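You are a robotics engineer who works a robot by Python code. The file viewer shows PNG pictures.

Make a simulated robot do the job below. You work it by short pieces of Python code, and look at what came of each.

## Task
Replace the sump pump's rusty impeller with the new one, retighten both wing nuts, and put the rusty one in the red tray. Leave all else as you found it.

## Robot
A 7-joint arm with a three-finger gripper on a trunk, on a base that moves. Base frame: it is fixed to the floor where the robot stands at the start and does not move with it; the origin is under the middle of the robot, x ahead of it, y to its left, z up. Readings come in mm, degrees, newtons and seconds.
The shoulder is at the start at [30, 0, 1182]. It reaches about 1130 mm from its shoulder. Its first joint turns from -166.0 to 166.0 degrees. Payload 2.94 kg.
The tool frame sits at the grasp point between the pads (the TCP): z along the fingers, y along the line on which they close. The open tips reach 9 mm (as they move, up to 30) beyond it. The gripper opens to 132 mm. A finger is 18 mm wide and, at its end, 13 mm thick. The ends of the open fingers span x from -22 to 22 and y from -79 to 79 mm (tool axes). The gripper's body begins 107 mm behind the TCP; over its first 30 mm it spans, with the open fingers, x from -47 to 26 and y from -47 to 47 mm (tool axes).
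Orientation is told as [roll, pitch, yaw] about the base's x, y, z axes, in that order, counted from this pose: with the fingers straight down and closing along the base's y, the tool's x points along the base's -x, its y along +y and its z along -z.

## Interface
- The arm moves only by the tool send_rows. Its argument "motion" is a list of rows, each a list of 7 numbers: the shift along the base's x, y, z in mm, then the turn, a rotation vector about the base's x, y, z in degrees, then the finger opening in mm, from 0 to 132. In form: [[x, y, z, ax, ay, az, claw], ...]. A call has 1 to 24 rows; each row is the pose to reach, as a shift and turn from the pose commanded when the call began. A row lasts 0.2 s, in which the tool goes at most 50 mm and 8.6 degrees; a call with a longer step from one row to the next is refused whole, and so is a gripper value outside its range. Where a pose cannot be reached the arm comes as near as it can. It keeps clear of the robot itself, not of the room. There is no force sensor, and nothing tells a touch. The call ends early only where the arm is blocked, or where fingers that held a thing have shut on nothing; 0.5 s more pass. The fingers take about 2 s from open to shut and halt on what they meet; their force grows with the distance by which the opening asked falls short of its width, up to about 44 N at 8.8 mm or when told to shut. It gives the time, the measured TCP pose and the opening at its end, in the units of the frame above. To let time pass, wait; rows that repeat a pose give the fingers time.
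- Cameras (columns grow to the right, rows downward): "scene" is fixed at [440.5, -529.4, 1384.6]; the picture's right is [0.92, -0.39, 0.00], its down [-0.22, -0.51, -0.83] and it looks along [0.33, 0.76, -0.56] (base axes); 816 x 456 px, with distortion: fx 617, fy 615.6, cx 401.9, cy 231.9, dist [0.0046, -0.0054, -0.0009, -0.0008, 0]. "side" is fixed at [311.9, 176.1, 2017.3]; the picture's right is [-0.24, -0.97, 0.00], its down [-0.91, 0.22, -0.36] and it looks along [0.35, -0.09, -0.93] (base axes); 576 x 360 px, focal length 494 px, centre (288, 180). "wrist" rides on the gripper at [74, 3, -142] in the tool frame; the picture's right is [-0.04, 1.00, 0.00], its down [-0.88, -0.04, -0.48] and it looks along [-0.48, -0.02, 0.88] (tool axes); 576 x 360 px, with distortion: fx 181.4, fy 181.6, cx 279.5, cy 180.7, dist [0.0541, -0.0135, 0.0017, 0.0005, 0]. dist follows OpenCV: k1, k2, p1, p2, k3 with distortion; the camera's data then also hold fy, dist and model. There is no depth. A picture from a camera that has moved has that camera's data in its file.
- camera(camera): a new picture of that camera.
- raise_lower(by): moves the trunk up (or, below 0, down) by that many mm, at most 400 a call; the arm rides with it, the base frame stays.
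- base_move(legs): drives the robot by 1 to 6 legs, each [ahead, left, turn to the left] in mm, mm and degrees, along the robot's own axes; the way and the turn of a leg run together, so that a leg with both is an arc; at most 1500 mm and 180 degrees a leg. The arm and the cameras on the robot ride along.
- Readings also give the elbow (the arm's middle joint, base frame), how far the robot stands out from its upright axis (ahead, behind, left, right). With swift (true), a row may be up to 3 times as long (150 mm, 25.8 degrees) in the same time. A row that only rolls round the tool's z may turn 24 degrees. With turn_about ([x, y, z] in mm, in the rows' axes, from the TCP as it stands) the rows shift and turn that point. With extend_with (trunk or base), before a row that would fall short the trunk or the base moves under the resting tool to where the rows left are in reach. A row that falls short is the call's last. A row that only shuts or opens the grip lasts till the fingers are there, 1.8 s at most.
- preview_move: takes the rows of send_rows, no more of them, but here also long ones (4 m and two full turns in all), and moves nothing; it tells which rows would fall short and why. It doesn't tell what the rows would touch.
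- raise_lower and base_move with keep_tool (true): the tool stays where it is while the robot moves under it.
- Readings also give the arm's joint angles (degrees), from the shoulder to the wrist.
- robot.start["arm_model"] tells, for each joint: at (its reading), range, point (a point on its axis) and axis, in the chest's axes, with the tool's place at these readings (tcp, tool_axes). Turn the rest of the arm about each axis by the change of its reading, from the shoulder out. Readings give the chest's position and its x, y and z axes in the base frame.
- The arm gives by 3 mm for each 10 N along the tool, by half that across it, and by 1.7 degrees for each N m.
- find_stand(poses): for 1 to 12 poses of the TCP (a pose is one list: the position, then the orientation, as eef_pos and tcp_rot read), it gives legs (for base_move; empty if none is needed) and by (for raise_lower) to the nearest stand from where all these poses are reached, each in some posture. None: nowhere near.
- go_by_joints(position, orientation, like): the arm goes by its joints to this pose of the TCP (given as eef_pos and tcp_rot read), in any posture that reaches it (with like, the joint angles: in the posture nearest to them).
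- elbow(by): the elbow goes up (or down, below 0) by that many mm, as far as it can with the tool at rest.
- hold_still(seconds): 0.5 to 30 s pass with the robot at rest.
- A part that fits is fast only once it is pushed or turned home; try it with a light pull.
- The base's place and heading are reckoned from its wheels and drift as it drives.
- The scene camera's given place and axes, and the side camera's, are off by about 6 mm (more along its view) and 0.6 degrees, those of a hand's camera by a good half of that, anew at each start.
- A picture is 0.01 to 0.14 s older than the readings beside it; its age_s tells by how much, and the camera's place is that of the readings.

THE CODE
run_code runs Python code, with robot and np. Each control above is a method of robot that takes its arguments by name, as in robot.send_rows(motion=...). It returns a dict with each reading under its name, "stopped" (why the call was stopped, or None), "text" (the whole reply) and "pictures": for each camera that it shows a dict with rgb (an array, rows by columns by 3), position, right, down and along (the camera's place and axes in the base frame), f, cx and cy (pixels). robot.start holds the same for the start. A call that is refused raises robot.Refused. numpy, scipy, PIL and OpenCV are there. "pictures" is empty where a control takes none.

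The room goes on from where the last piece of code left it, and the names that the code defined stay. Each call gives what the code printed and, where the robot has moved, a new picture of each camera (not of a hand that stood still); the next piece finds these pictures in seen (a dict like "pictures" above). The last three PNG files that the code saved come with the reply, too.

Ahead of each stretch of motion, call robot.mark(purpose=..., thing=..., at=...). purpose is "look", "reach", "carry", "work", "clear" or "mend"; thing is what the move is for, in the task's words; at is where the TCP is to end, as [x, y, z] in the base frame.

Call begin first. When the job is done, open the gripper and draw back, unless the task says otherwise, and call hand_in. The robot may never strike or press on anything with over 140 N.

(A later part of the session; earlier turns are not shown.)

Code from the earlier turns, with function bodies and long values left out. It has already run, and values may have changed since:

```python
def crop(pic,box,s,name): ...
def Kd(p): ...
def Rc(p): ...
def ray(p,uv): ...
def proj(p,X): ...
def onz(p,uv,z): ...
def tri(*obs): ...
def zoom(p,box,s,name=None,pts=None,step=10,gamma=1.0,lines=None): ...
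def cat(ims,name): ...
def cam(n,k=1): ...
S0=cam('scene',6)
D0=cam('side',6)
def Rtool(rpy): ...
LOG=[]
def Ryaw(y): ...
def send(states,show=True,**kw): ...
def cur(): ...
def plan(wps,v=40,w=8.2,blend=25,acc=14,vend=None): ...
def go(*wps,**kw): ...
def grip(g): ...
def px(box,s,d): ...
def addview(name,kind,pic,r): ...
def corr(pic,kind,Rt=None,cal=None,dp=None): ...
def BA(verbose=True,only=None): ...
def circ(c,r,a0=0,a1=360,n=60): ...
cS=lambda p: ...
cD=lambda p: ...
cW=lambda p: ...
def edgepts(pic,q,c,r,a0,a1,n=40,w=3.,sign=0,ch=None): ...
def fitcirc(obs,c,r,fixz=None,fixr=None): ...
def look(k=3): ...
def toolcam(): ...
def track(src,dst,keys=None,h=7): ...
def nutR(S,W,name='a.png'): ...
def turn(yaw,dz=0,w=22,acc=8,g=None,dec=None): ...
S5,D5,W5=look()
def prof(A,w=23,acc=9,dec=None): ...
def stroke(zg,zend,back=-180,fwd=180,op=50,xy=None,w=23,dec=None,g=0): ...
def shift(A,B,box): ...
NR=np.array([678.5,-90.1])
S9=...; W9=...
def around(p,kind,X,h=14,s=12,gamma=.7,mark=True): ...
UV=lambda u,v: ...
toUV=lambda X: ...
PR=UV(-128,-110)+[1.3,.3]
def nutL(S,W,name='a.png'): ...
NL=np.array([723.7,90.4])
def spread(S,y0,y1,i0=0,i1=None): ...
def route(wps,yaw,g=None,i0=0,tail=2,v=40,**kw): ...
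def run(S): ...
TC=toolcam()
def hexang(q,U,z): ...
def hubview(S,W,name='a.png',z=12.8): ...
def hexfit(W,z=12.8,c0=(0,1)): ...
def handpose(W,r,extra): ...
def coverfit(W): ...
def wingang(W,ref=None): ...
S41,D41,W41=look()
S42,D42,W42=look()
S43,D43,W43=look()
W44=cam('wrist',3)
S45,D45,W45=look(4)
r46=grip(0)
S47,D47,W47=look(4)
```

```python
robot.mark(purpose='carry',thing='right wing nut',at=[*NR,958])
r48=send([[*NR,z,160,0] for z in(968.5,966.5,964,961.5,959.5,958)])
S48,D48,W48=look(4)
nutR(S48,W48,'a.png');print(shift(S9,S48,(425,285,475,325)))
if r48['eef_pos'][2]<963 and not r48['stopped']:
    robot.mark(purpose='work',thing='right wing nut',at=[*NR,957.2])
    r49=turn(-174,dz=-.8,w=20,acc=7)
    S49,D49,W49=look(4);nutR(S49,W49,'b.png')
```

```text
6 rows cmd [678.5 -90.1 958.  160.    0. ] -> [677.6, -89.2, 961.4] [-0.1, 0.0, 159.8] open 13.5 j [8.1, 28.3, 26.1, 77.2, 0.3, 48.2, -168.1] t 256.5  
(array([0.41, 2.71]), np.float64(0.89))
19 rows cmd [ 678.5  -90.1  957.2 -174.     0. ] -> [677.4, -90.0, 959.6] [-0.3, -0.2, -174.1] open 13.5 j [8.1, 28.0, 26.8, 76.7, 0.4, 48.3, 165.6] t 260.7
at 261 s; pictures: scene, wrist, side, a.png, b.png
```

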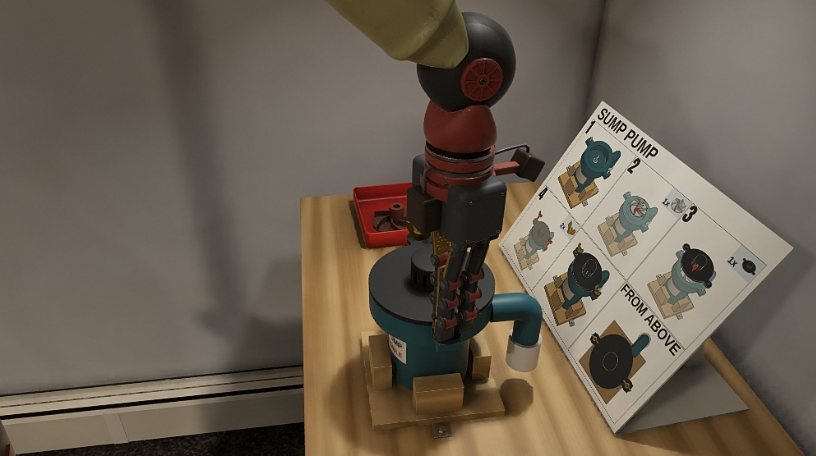

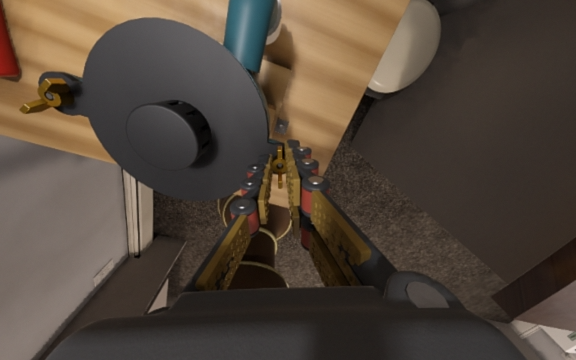

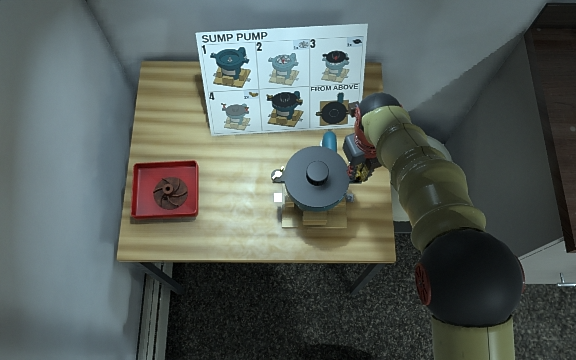

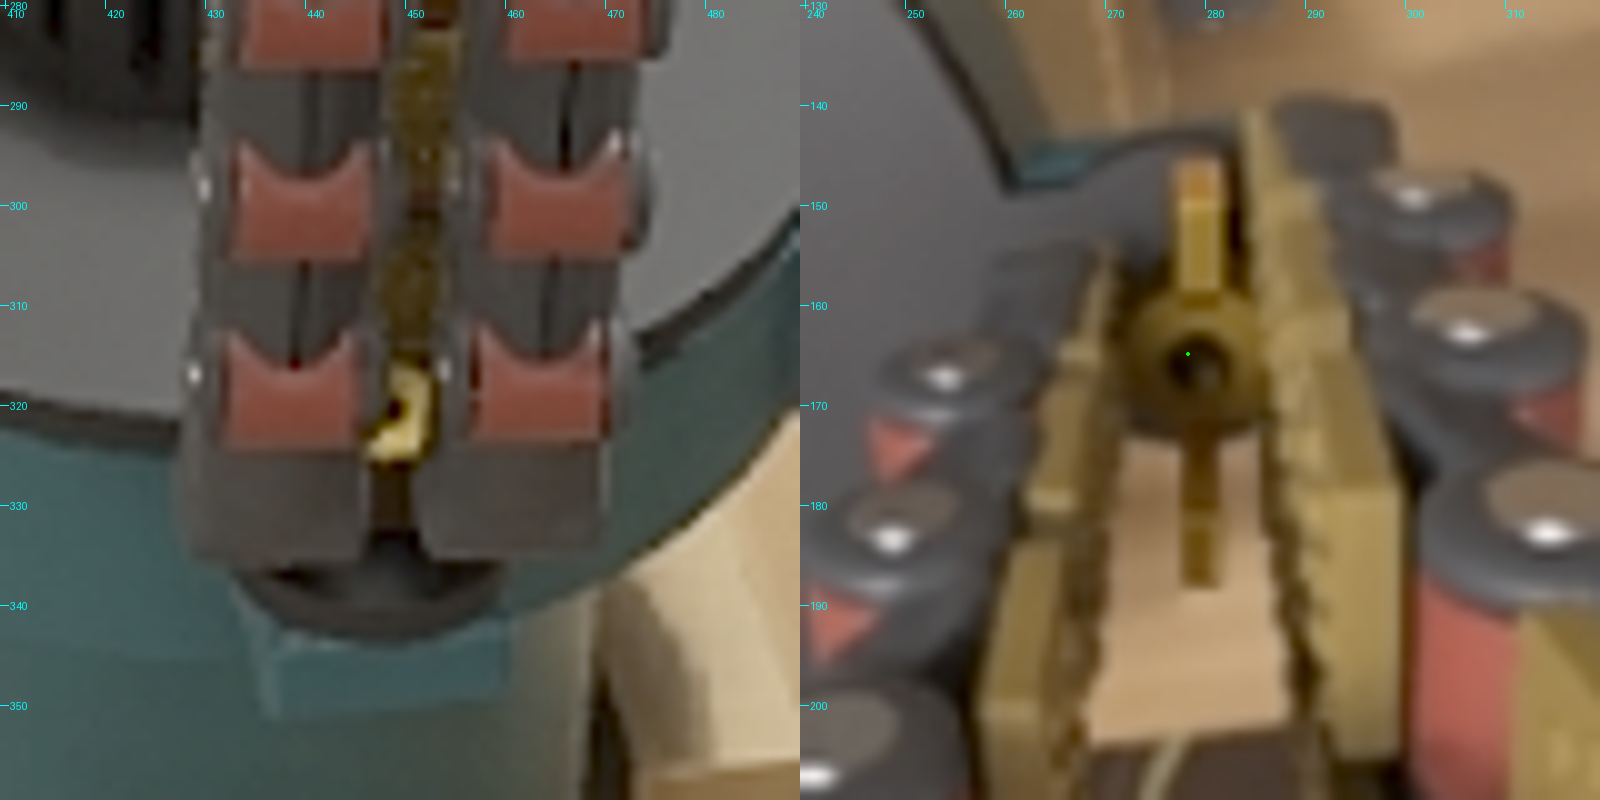

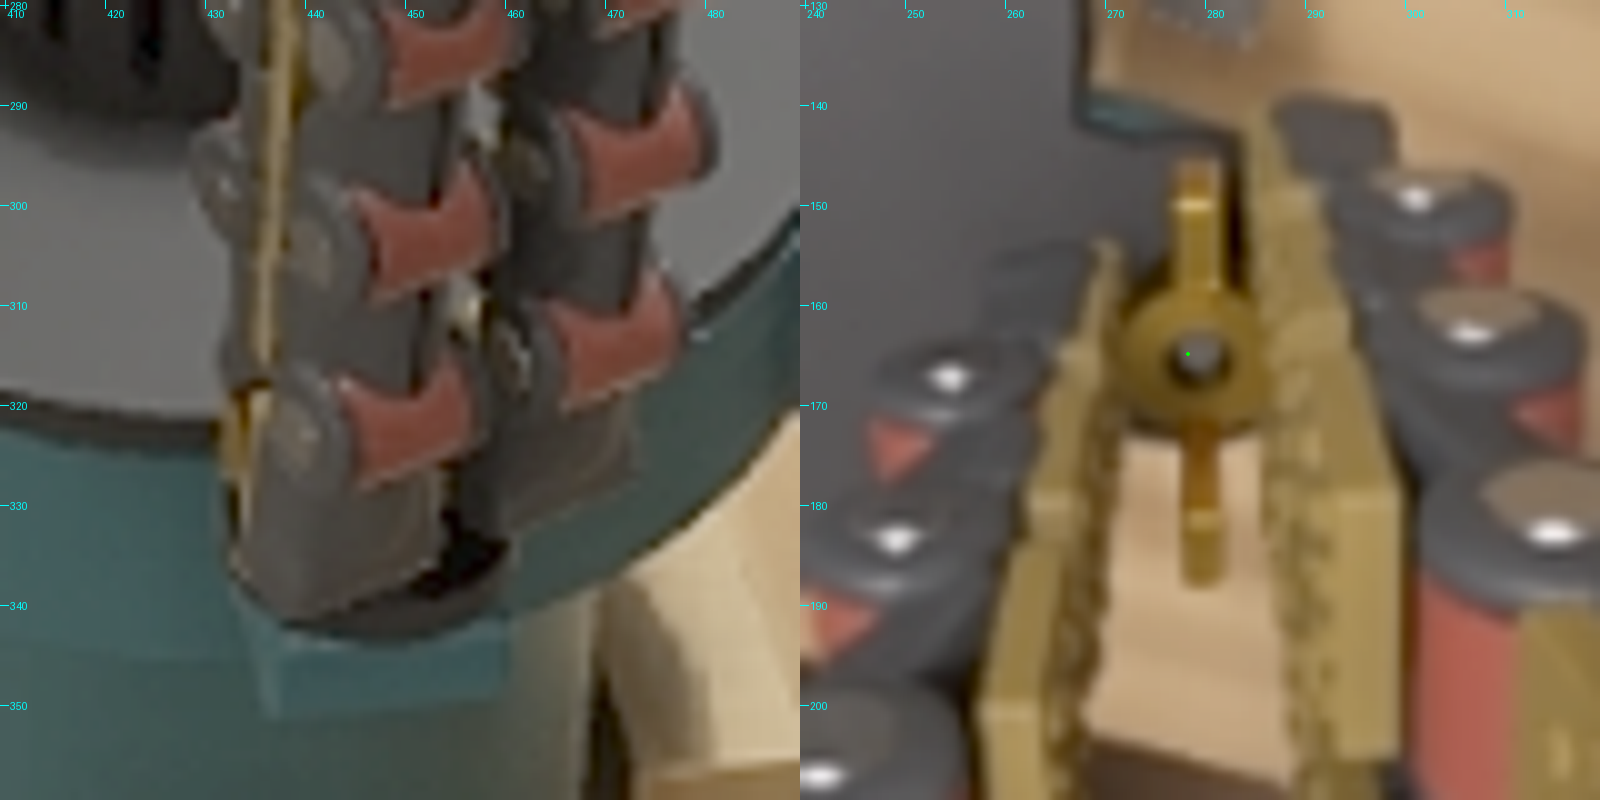

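```python
zg=959.4;tot=334;WS=[]
for i in range(6):
    zg-=.5;tot+=180
    robot.mark(purpose='work',thing='right wing nut',at=[*NR,zg-.8])
    r=stroke(zg,zg-.8,back=180,fwd=-180,xy=NR,dec=6 if i==5 else None)
    S50,D50,W50=look();WS.append(W50);wa=wingang(W50);print(tot,wa,shift(S49,S50,(425,285,475,325)))
    if r['stopped'] or abs(r['opening']-13.3)>.9 or abs(r['tcp_rot'][2]+174)>.55: break
nutR(S50,W50)
cat([zoom(W,(266,138,292,195),9,gamma=.7) for W in [W49]+WS],'b.png')
```

```text
22 rows cmd [ 678.5  -90.1  958.1 -174.     0. ] -> [678.0, -88.4, 960.2] [-0.1, -0.1, -174.0] open 13.5 j [8.0, 27.7, 27.4, 76.5, 0.2, 48.2, 166.0] t 267.5  
514 (np.float64(0.5), np.float64(1.24)) (array([-0.24,  0.56]), np.float64(0.95))
22 rows cmd [ 678.5  -90.1  957.6 -174.     0. ] -> [676.3, -88.2, 960.4] [-0.1, -0.3, -174.4] open 13.5 j [8.0, 28.5, 26.1, 77.0, 0.2, 48.5, 166.2] t 274.3  
694 (np.float64(0.5), np.float64(1.09)) (array([-0.53,  0.36]), np.float64(0.95))
22 rows cmd [ 678.5  -90.1  957.1 -174.     0. ] -> [678.3, -89.4, 955.9] [-0.2, 0.0, -174.3] open 13.5 j [8.0, 28.0, 27.0, 76.7, 0.2, 48.1, 166.1] t 280.9  
874 (np.float64(0.5), np.float64(1.23)) (array([-0.13,  1.32]), np.float64(0.94))
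22 rows cmd [ 678.5  -90.1  956.6 -174.     0. ] -> [676.9, -90.2, 956.7] [-0.2, -0.2, -174.0] open 13.5 j [8.1, 27.8, 27.5, 76.4, 0.3, 48.2, 165.7] t 288.0  
1054 (np.float64(0.5), np.float64(1.21)) (array([-0.62,  2.  ]), np.float64(0.88))
22 rows cmd [ 678.5  -90.1  956.1 -174.     0. ] -> [678.0, -88.3, 956.6] [-0.2, 0.2, -174.2] open 13.4 j [8.1, 27.4, 27.8, 76.4, 0.4, 47.8, 165.9] t 295.1  
1234 (np.float64(0.5), np.float64(1.19)) (array([0.04, 1.43]), np.float64(0.94))
23 rows cmd [ 678.5  -90.1  955.6 -174.     0. ] -> [678.0, -89.0, 955.7] [-0.3, -0.1, -174.1] open 13.1 j [8.1, 28.1, 26.8, 77.1, 0.4, 47.8, 165.8] t 302.1  
1414 (np.float64(0.5), np.float64(1.21)) (array([-0.42,  2.51]), np.float64(0.86))
at 302 s; pictures: scene, wrist, side, a.png, b.png
```

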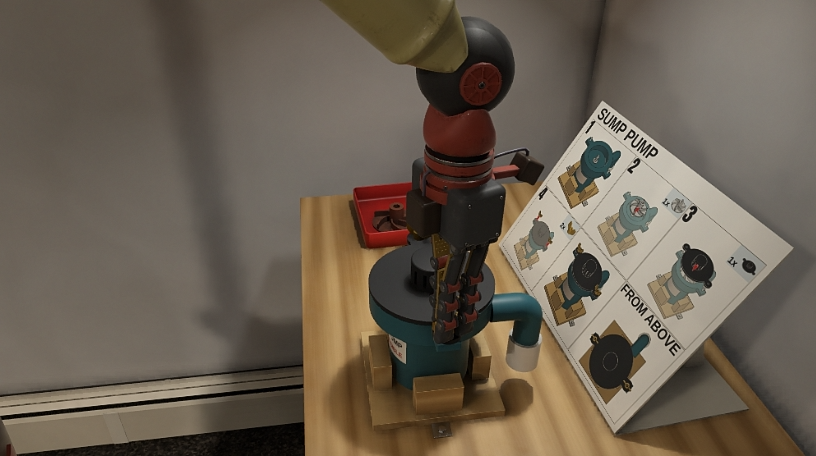

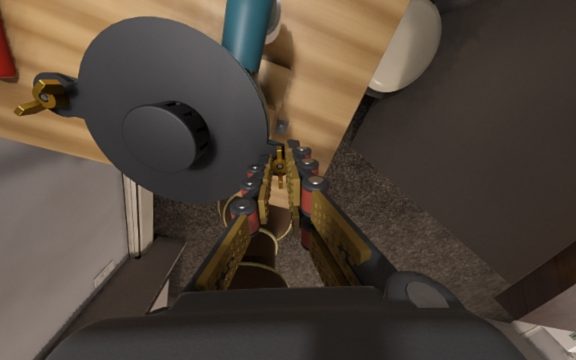

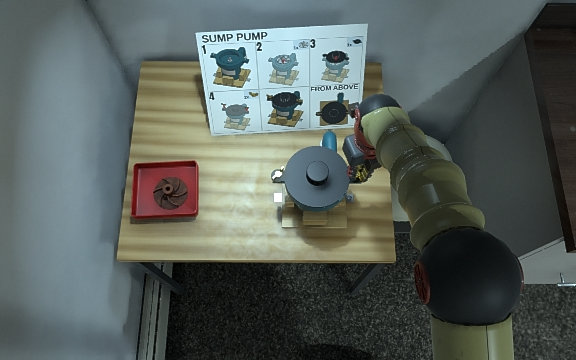

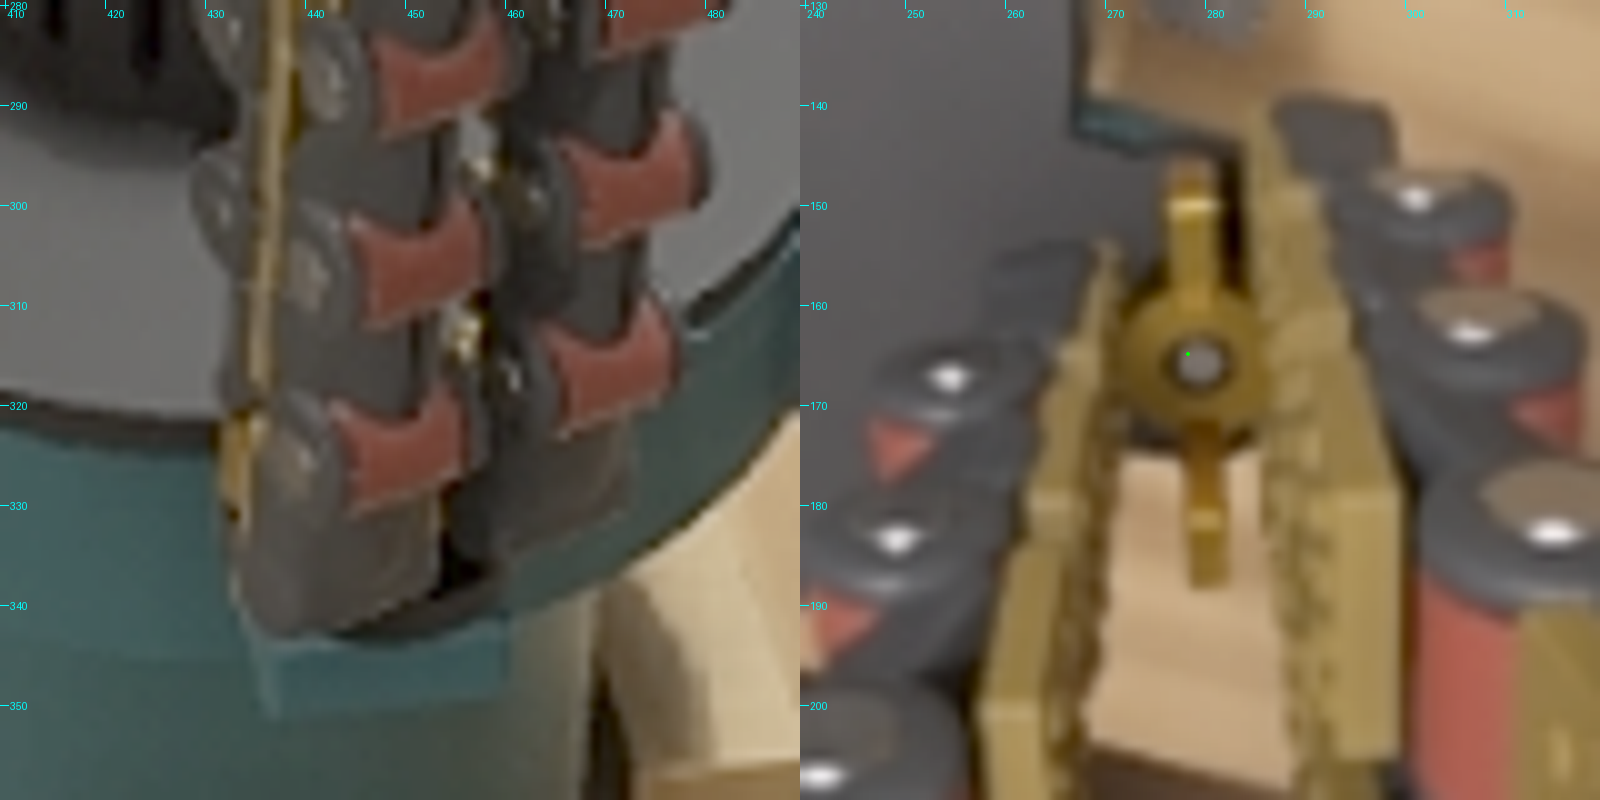

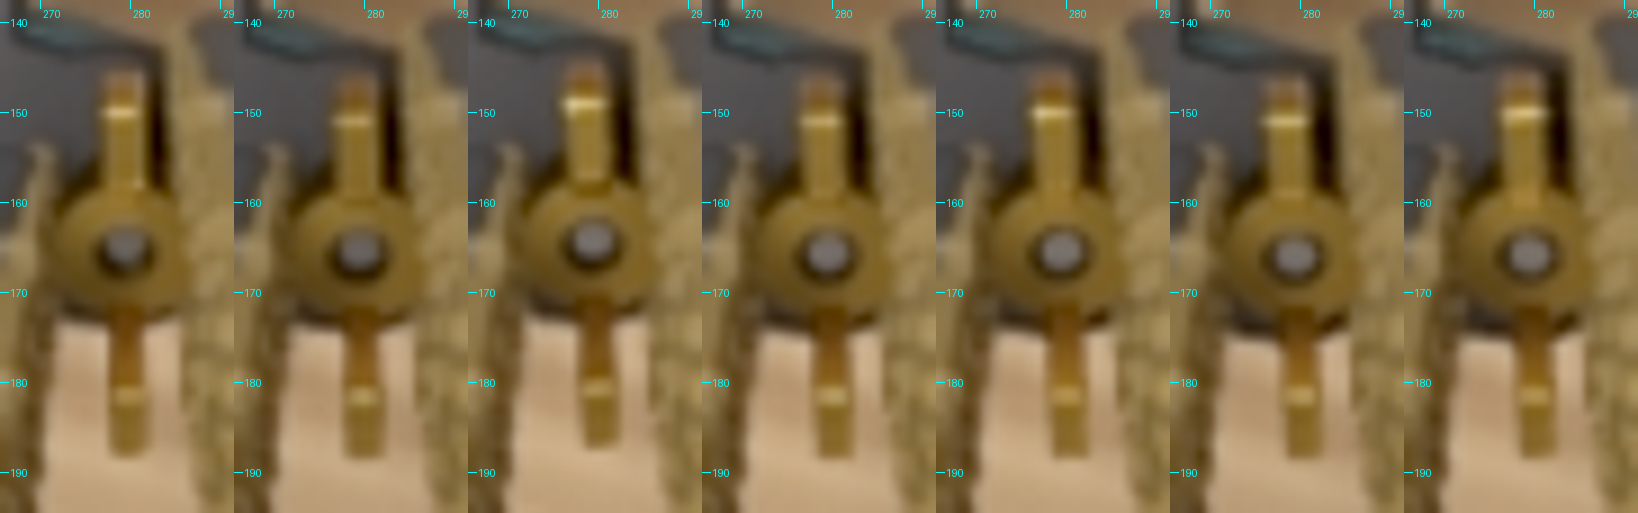

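```python
robot.mark(purpose='work',thing='right wing nut',at=[*NR,956])
r=stroke(956.3,956,back=180,fwd=-87,xy=NR,w=13,dec=4)
S51,D51,W51=look();nutR(S51,W51)
```

```text
21 rows cmd [678.5 -90.1 956.  -81.    0. ] -> [677.8, -90.2, 956.3] [-0.6, -0.3, -80.0] open 13.9 j [7.8, 28.1, 27.0, 76.5, -0.5, 48.5, 72.5] t 309.0
at 309 s; pictures: scene, wrist, side, a.png
```

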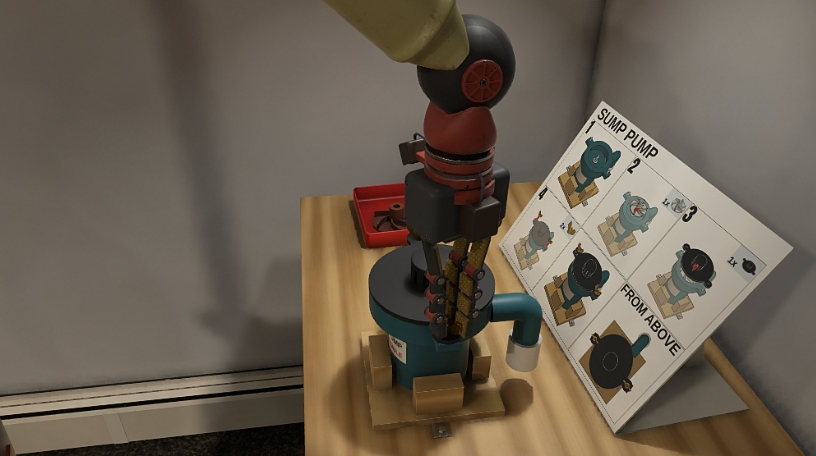

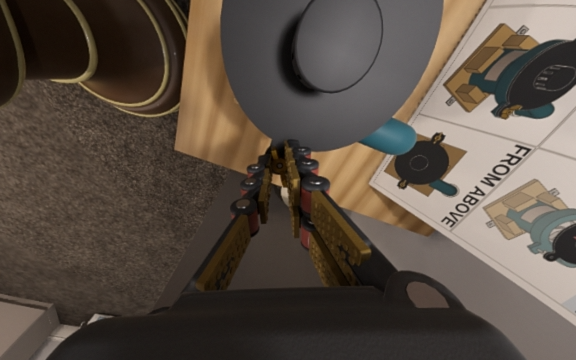

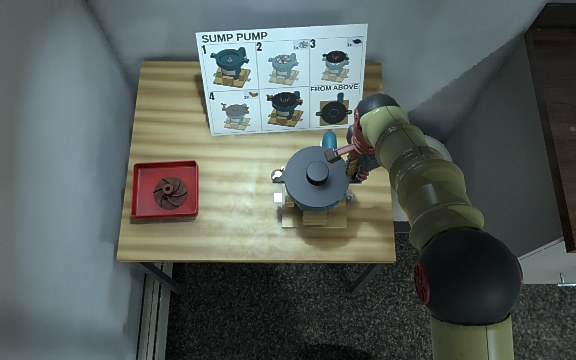

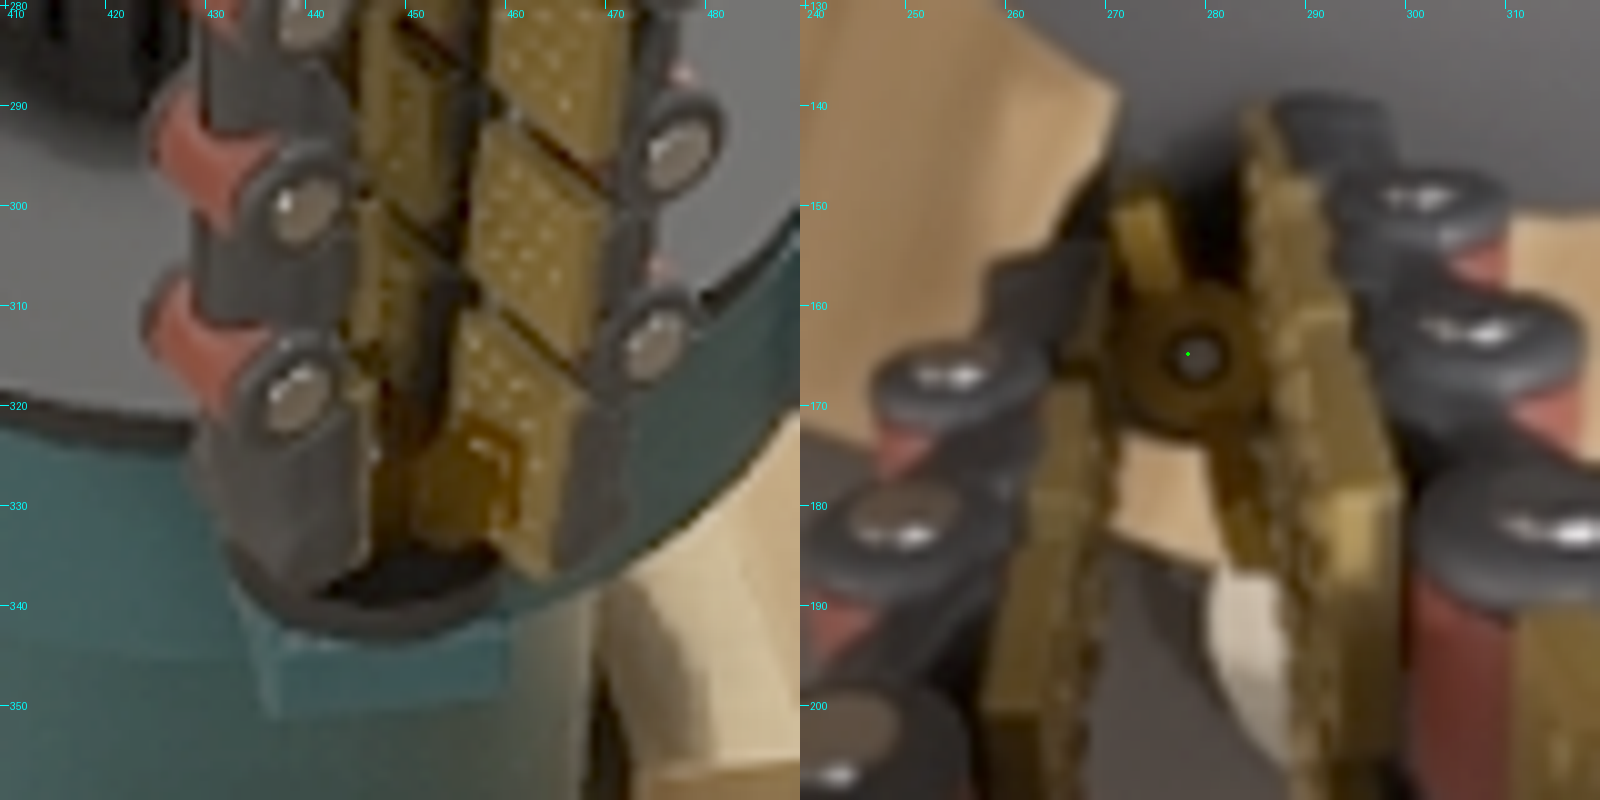

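```python
robot.mark(purpose='clear',thing='right wing nut',at=[520,-70,1060])
send([[*NR,956,-81,36]])
S=route([[*NR,1030],[520,-70,1060]],-81,g=132,acc=14,vend=10,blend=35)
for s in S[:2]: s[4]=36
r=run(S)
SF,DF,WF=look(5)
cat([zoom(S,(345,170,555,445),4,gamma=.7,step=20) for S in(S0,SF)],'a.png')
cat([zoom(S,(424,298,470,356),12,gamma=.6) for S in(S0,SF)]+[zoom(SF,(398,208,442,256),12,gamma=.6)],'b.png')
zoom(DF,(110,15,400,280),4,'c.png',step=20)
print('sheet',shift(S0,SF,(560,150,760,400)),'tray',shift(D0,DF,(128,158,202,172)),'pump',shift(S0,SF,(500,288,548,374)))
```

```text
1 rows cmd [678.5 -90.1 956.  -81.   36. ] -> [677.7, -89.8, 956.1] [-0.2, 0.0, -80.9] open 36.1 j [8.0, 27.8, 27.2, 76.8, -0.1, 47.9, 73.1] t 310.2  
9 rows cmd [ 520.  -70. 1060.  -81.  132.] -> [518.6, -68.4, 1060.4] [-0.2, -0.3, -81.0] open 132.1 j [8.0, 0.9, 30.0, 100.9, -0.3, 48.0, 73.2] t 312.5  
sheet (array([-0.,  0.]), np.float64(1.0)) tray (array([0.01, 0.  ]), np.float64(1.0)) pump (array([0., 0.]), np.float64(1.0))
at 312 s; pictures: scene, wrist, side, a.png, b.png, c.png
```

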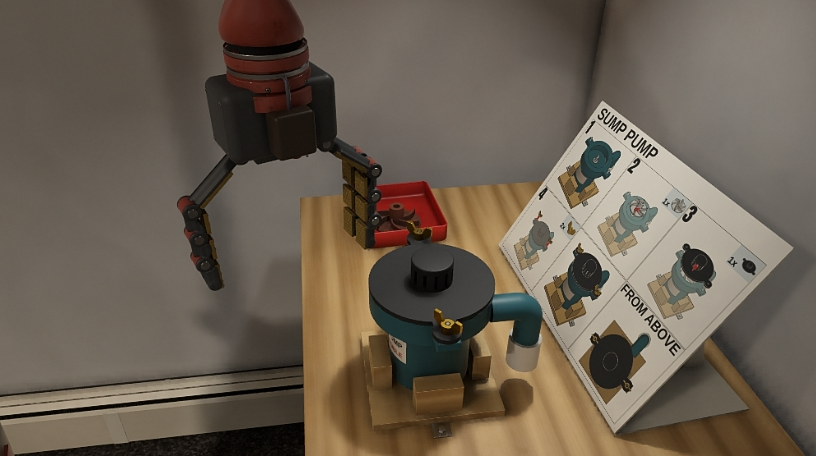

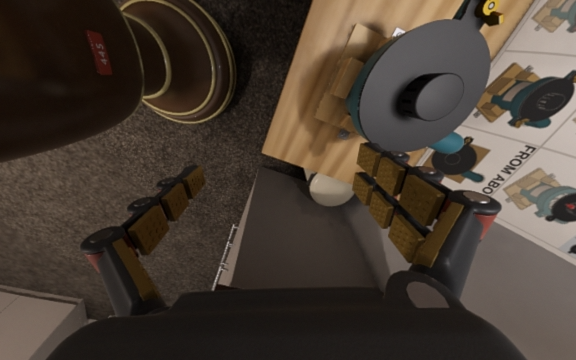

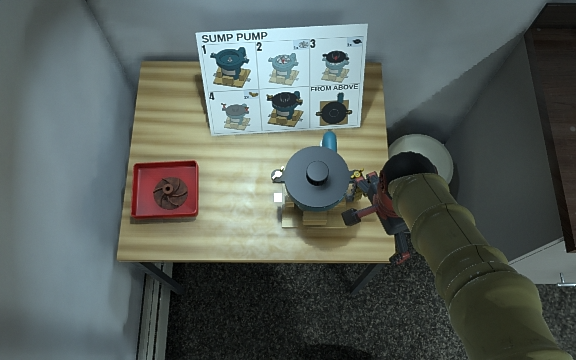

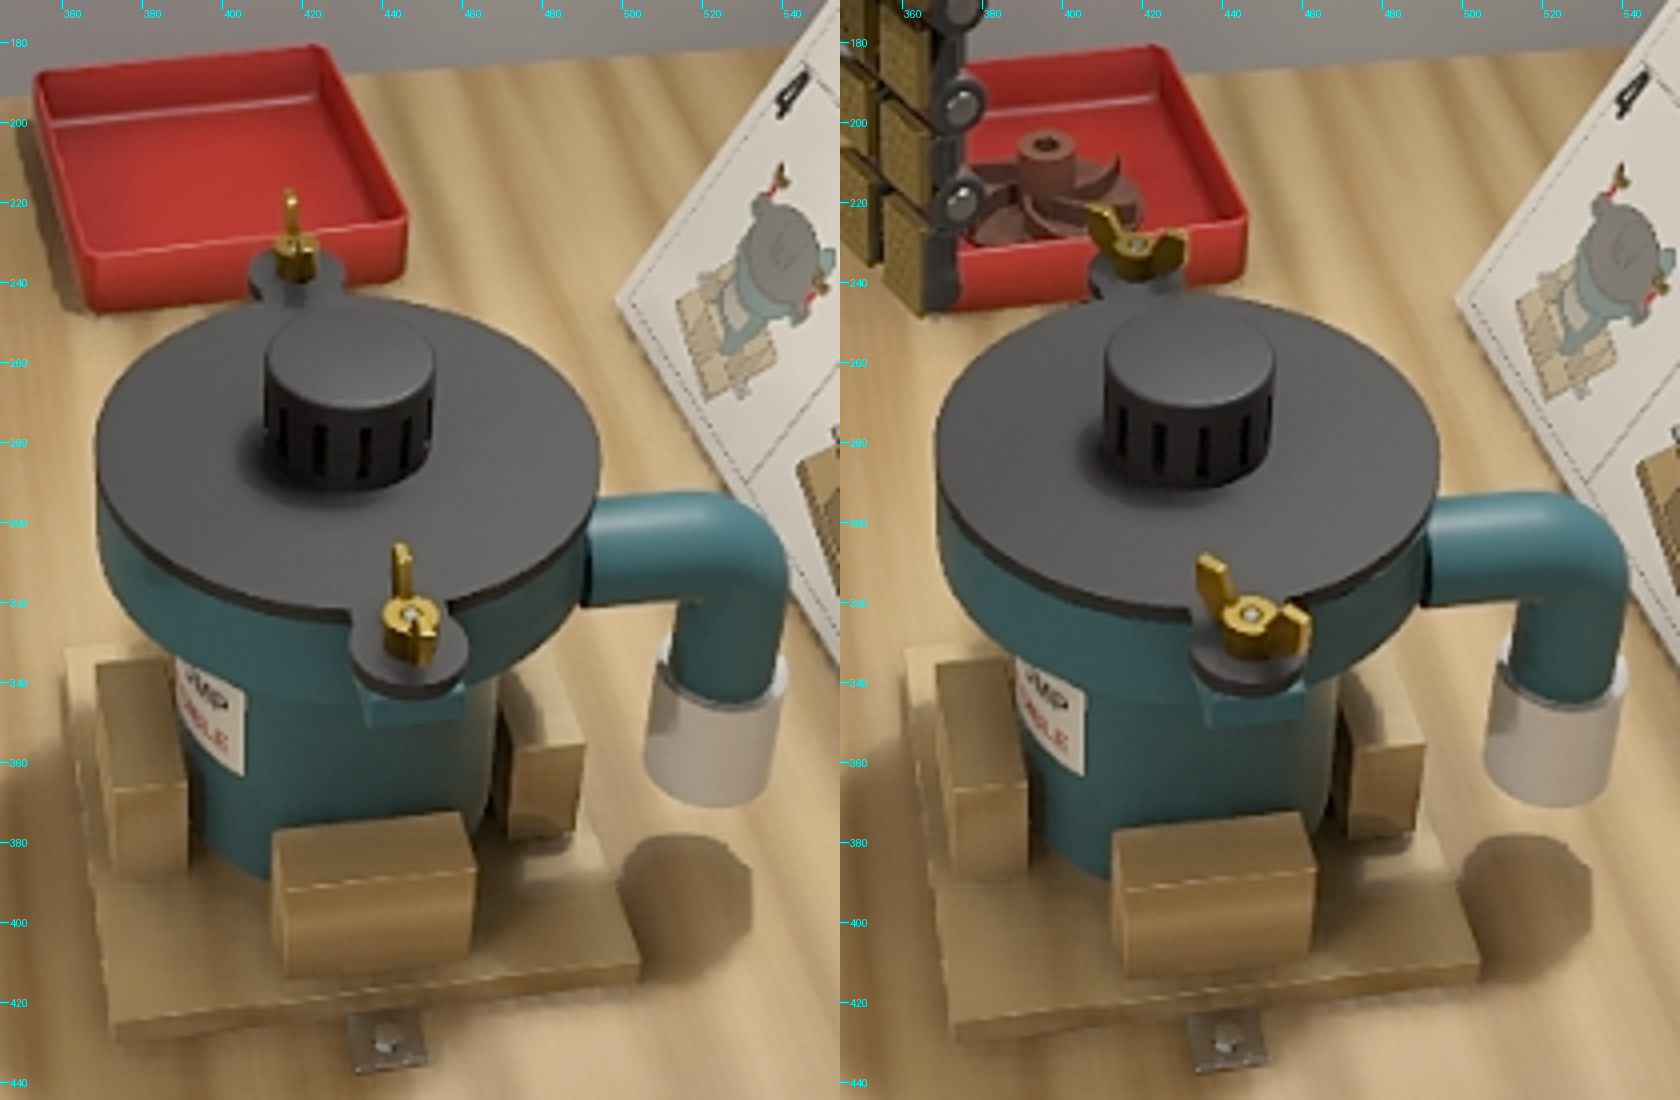

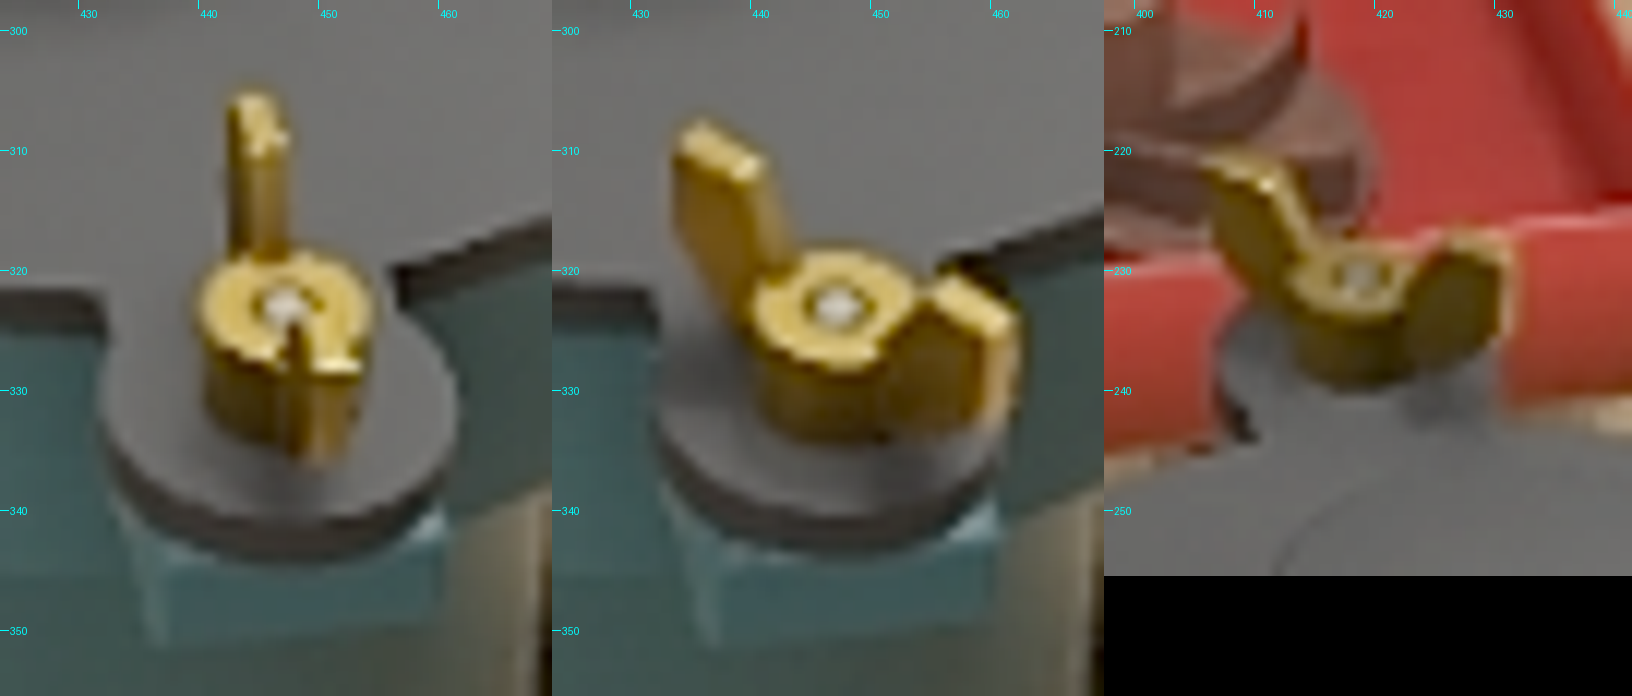

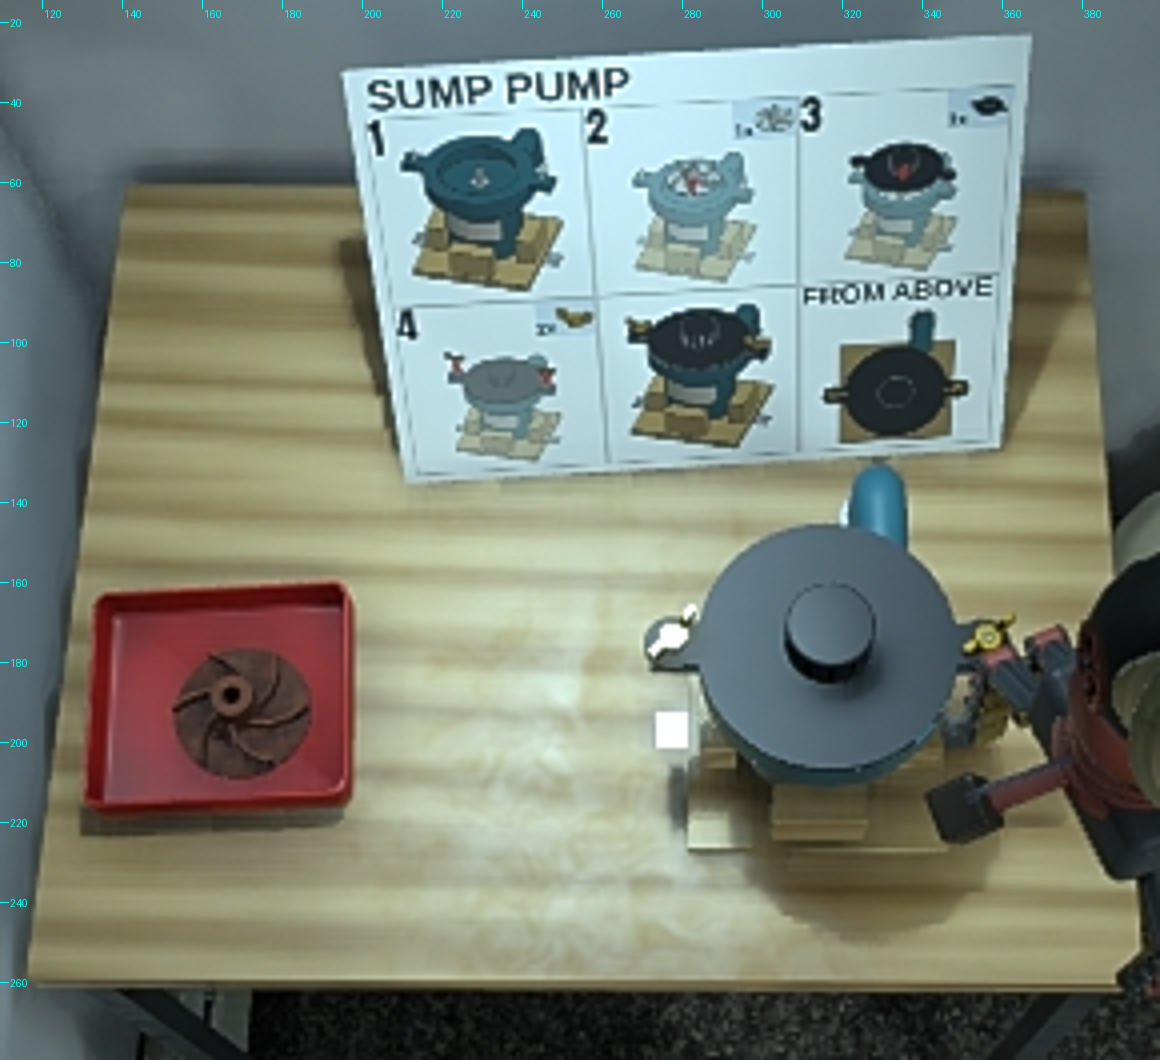

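Request:
hand_in()

```text
Handed in.
```

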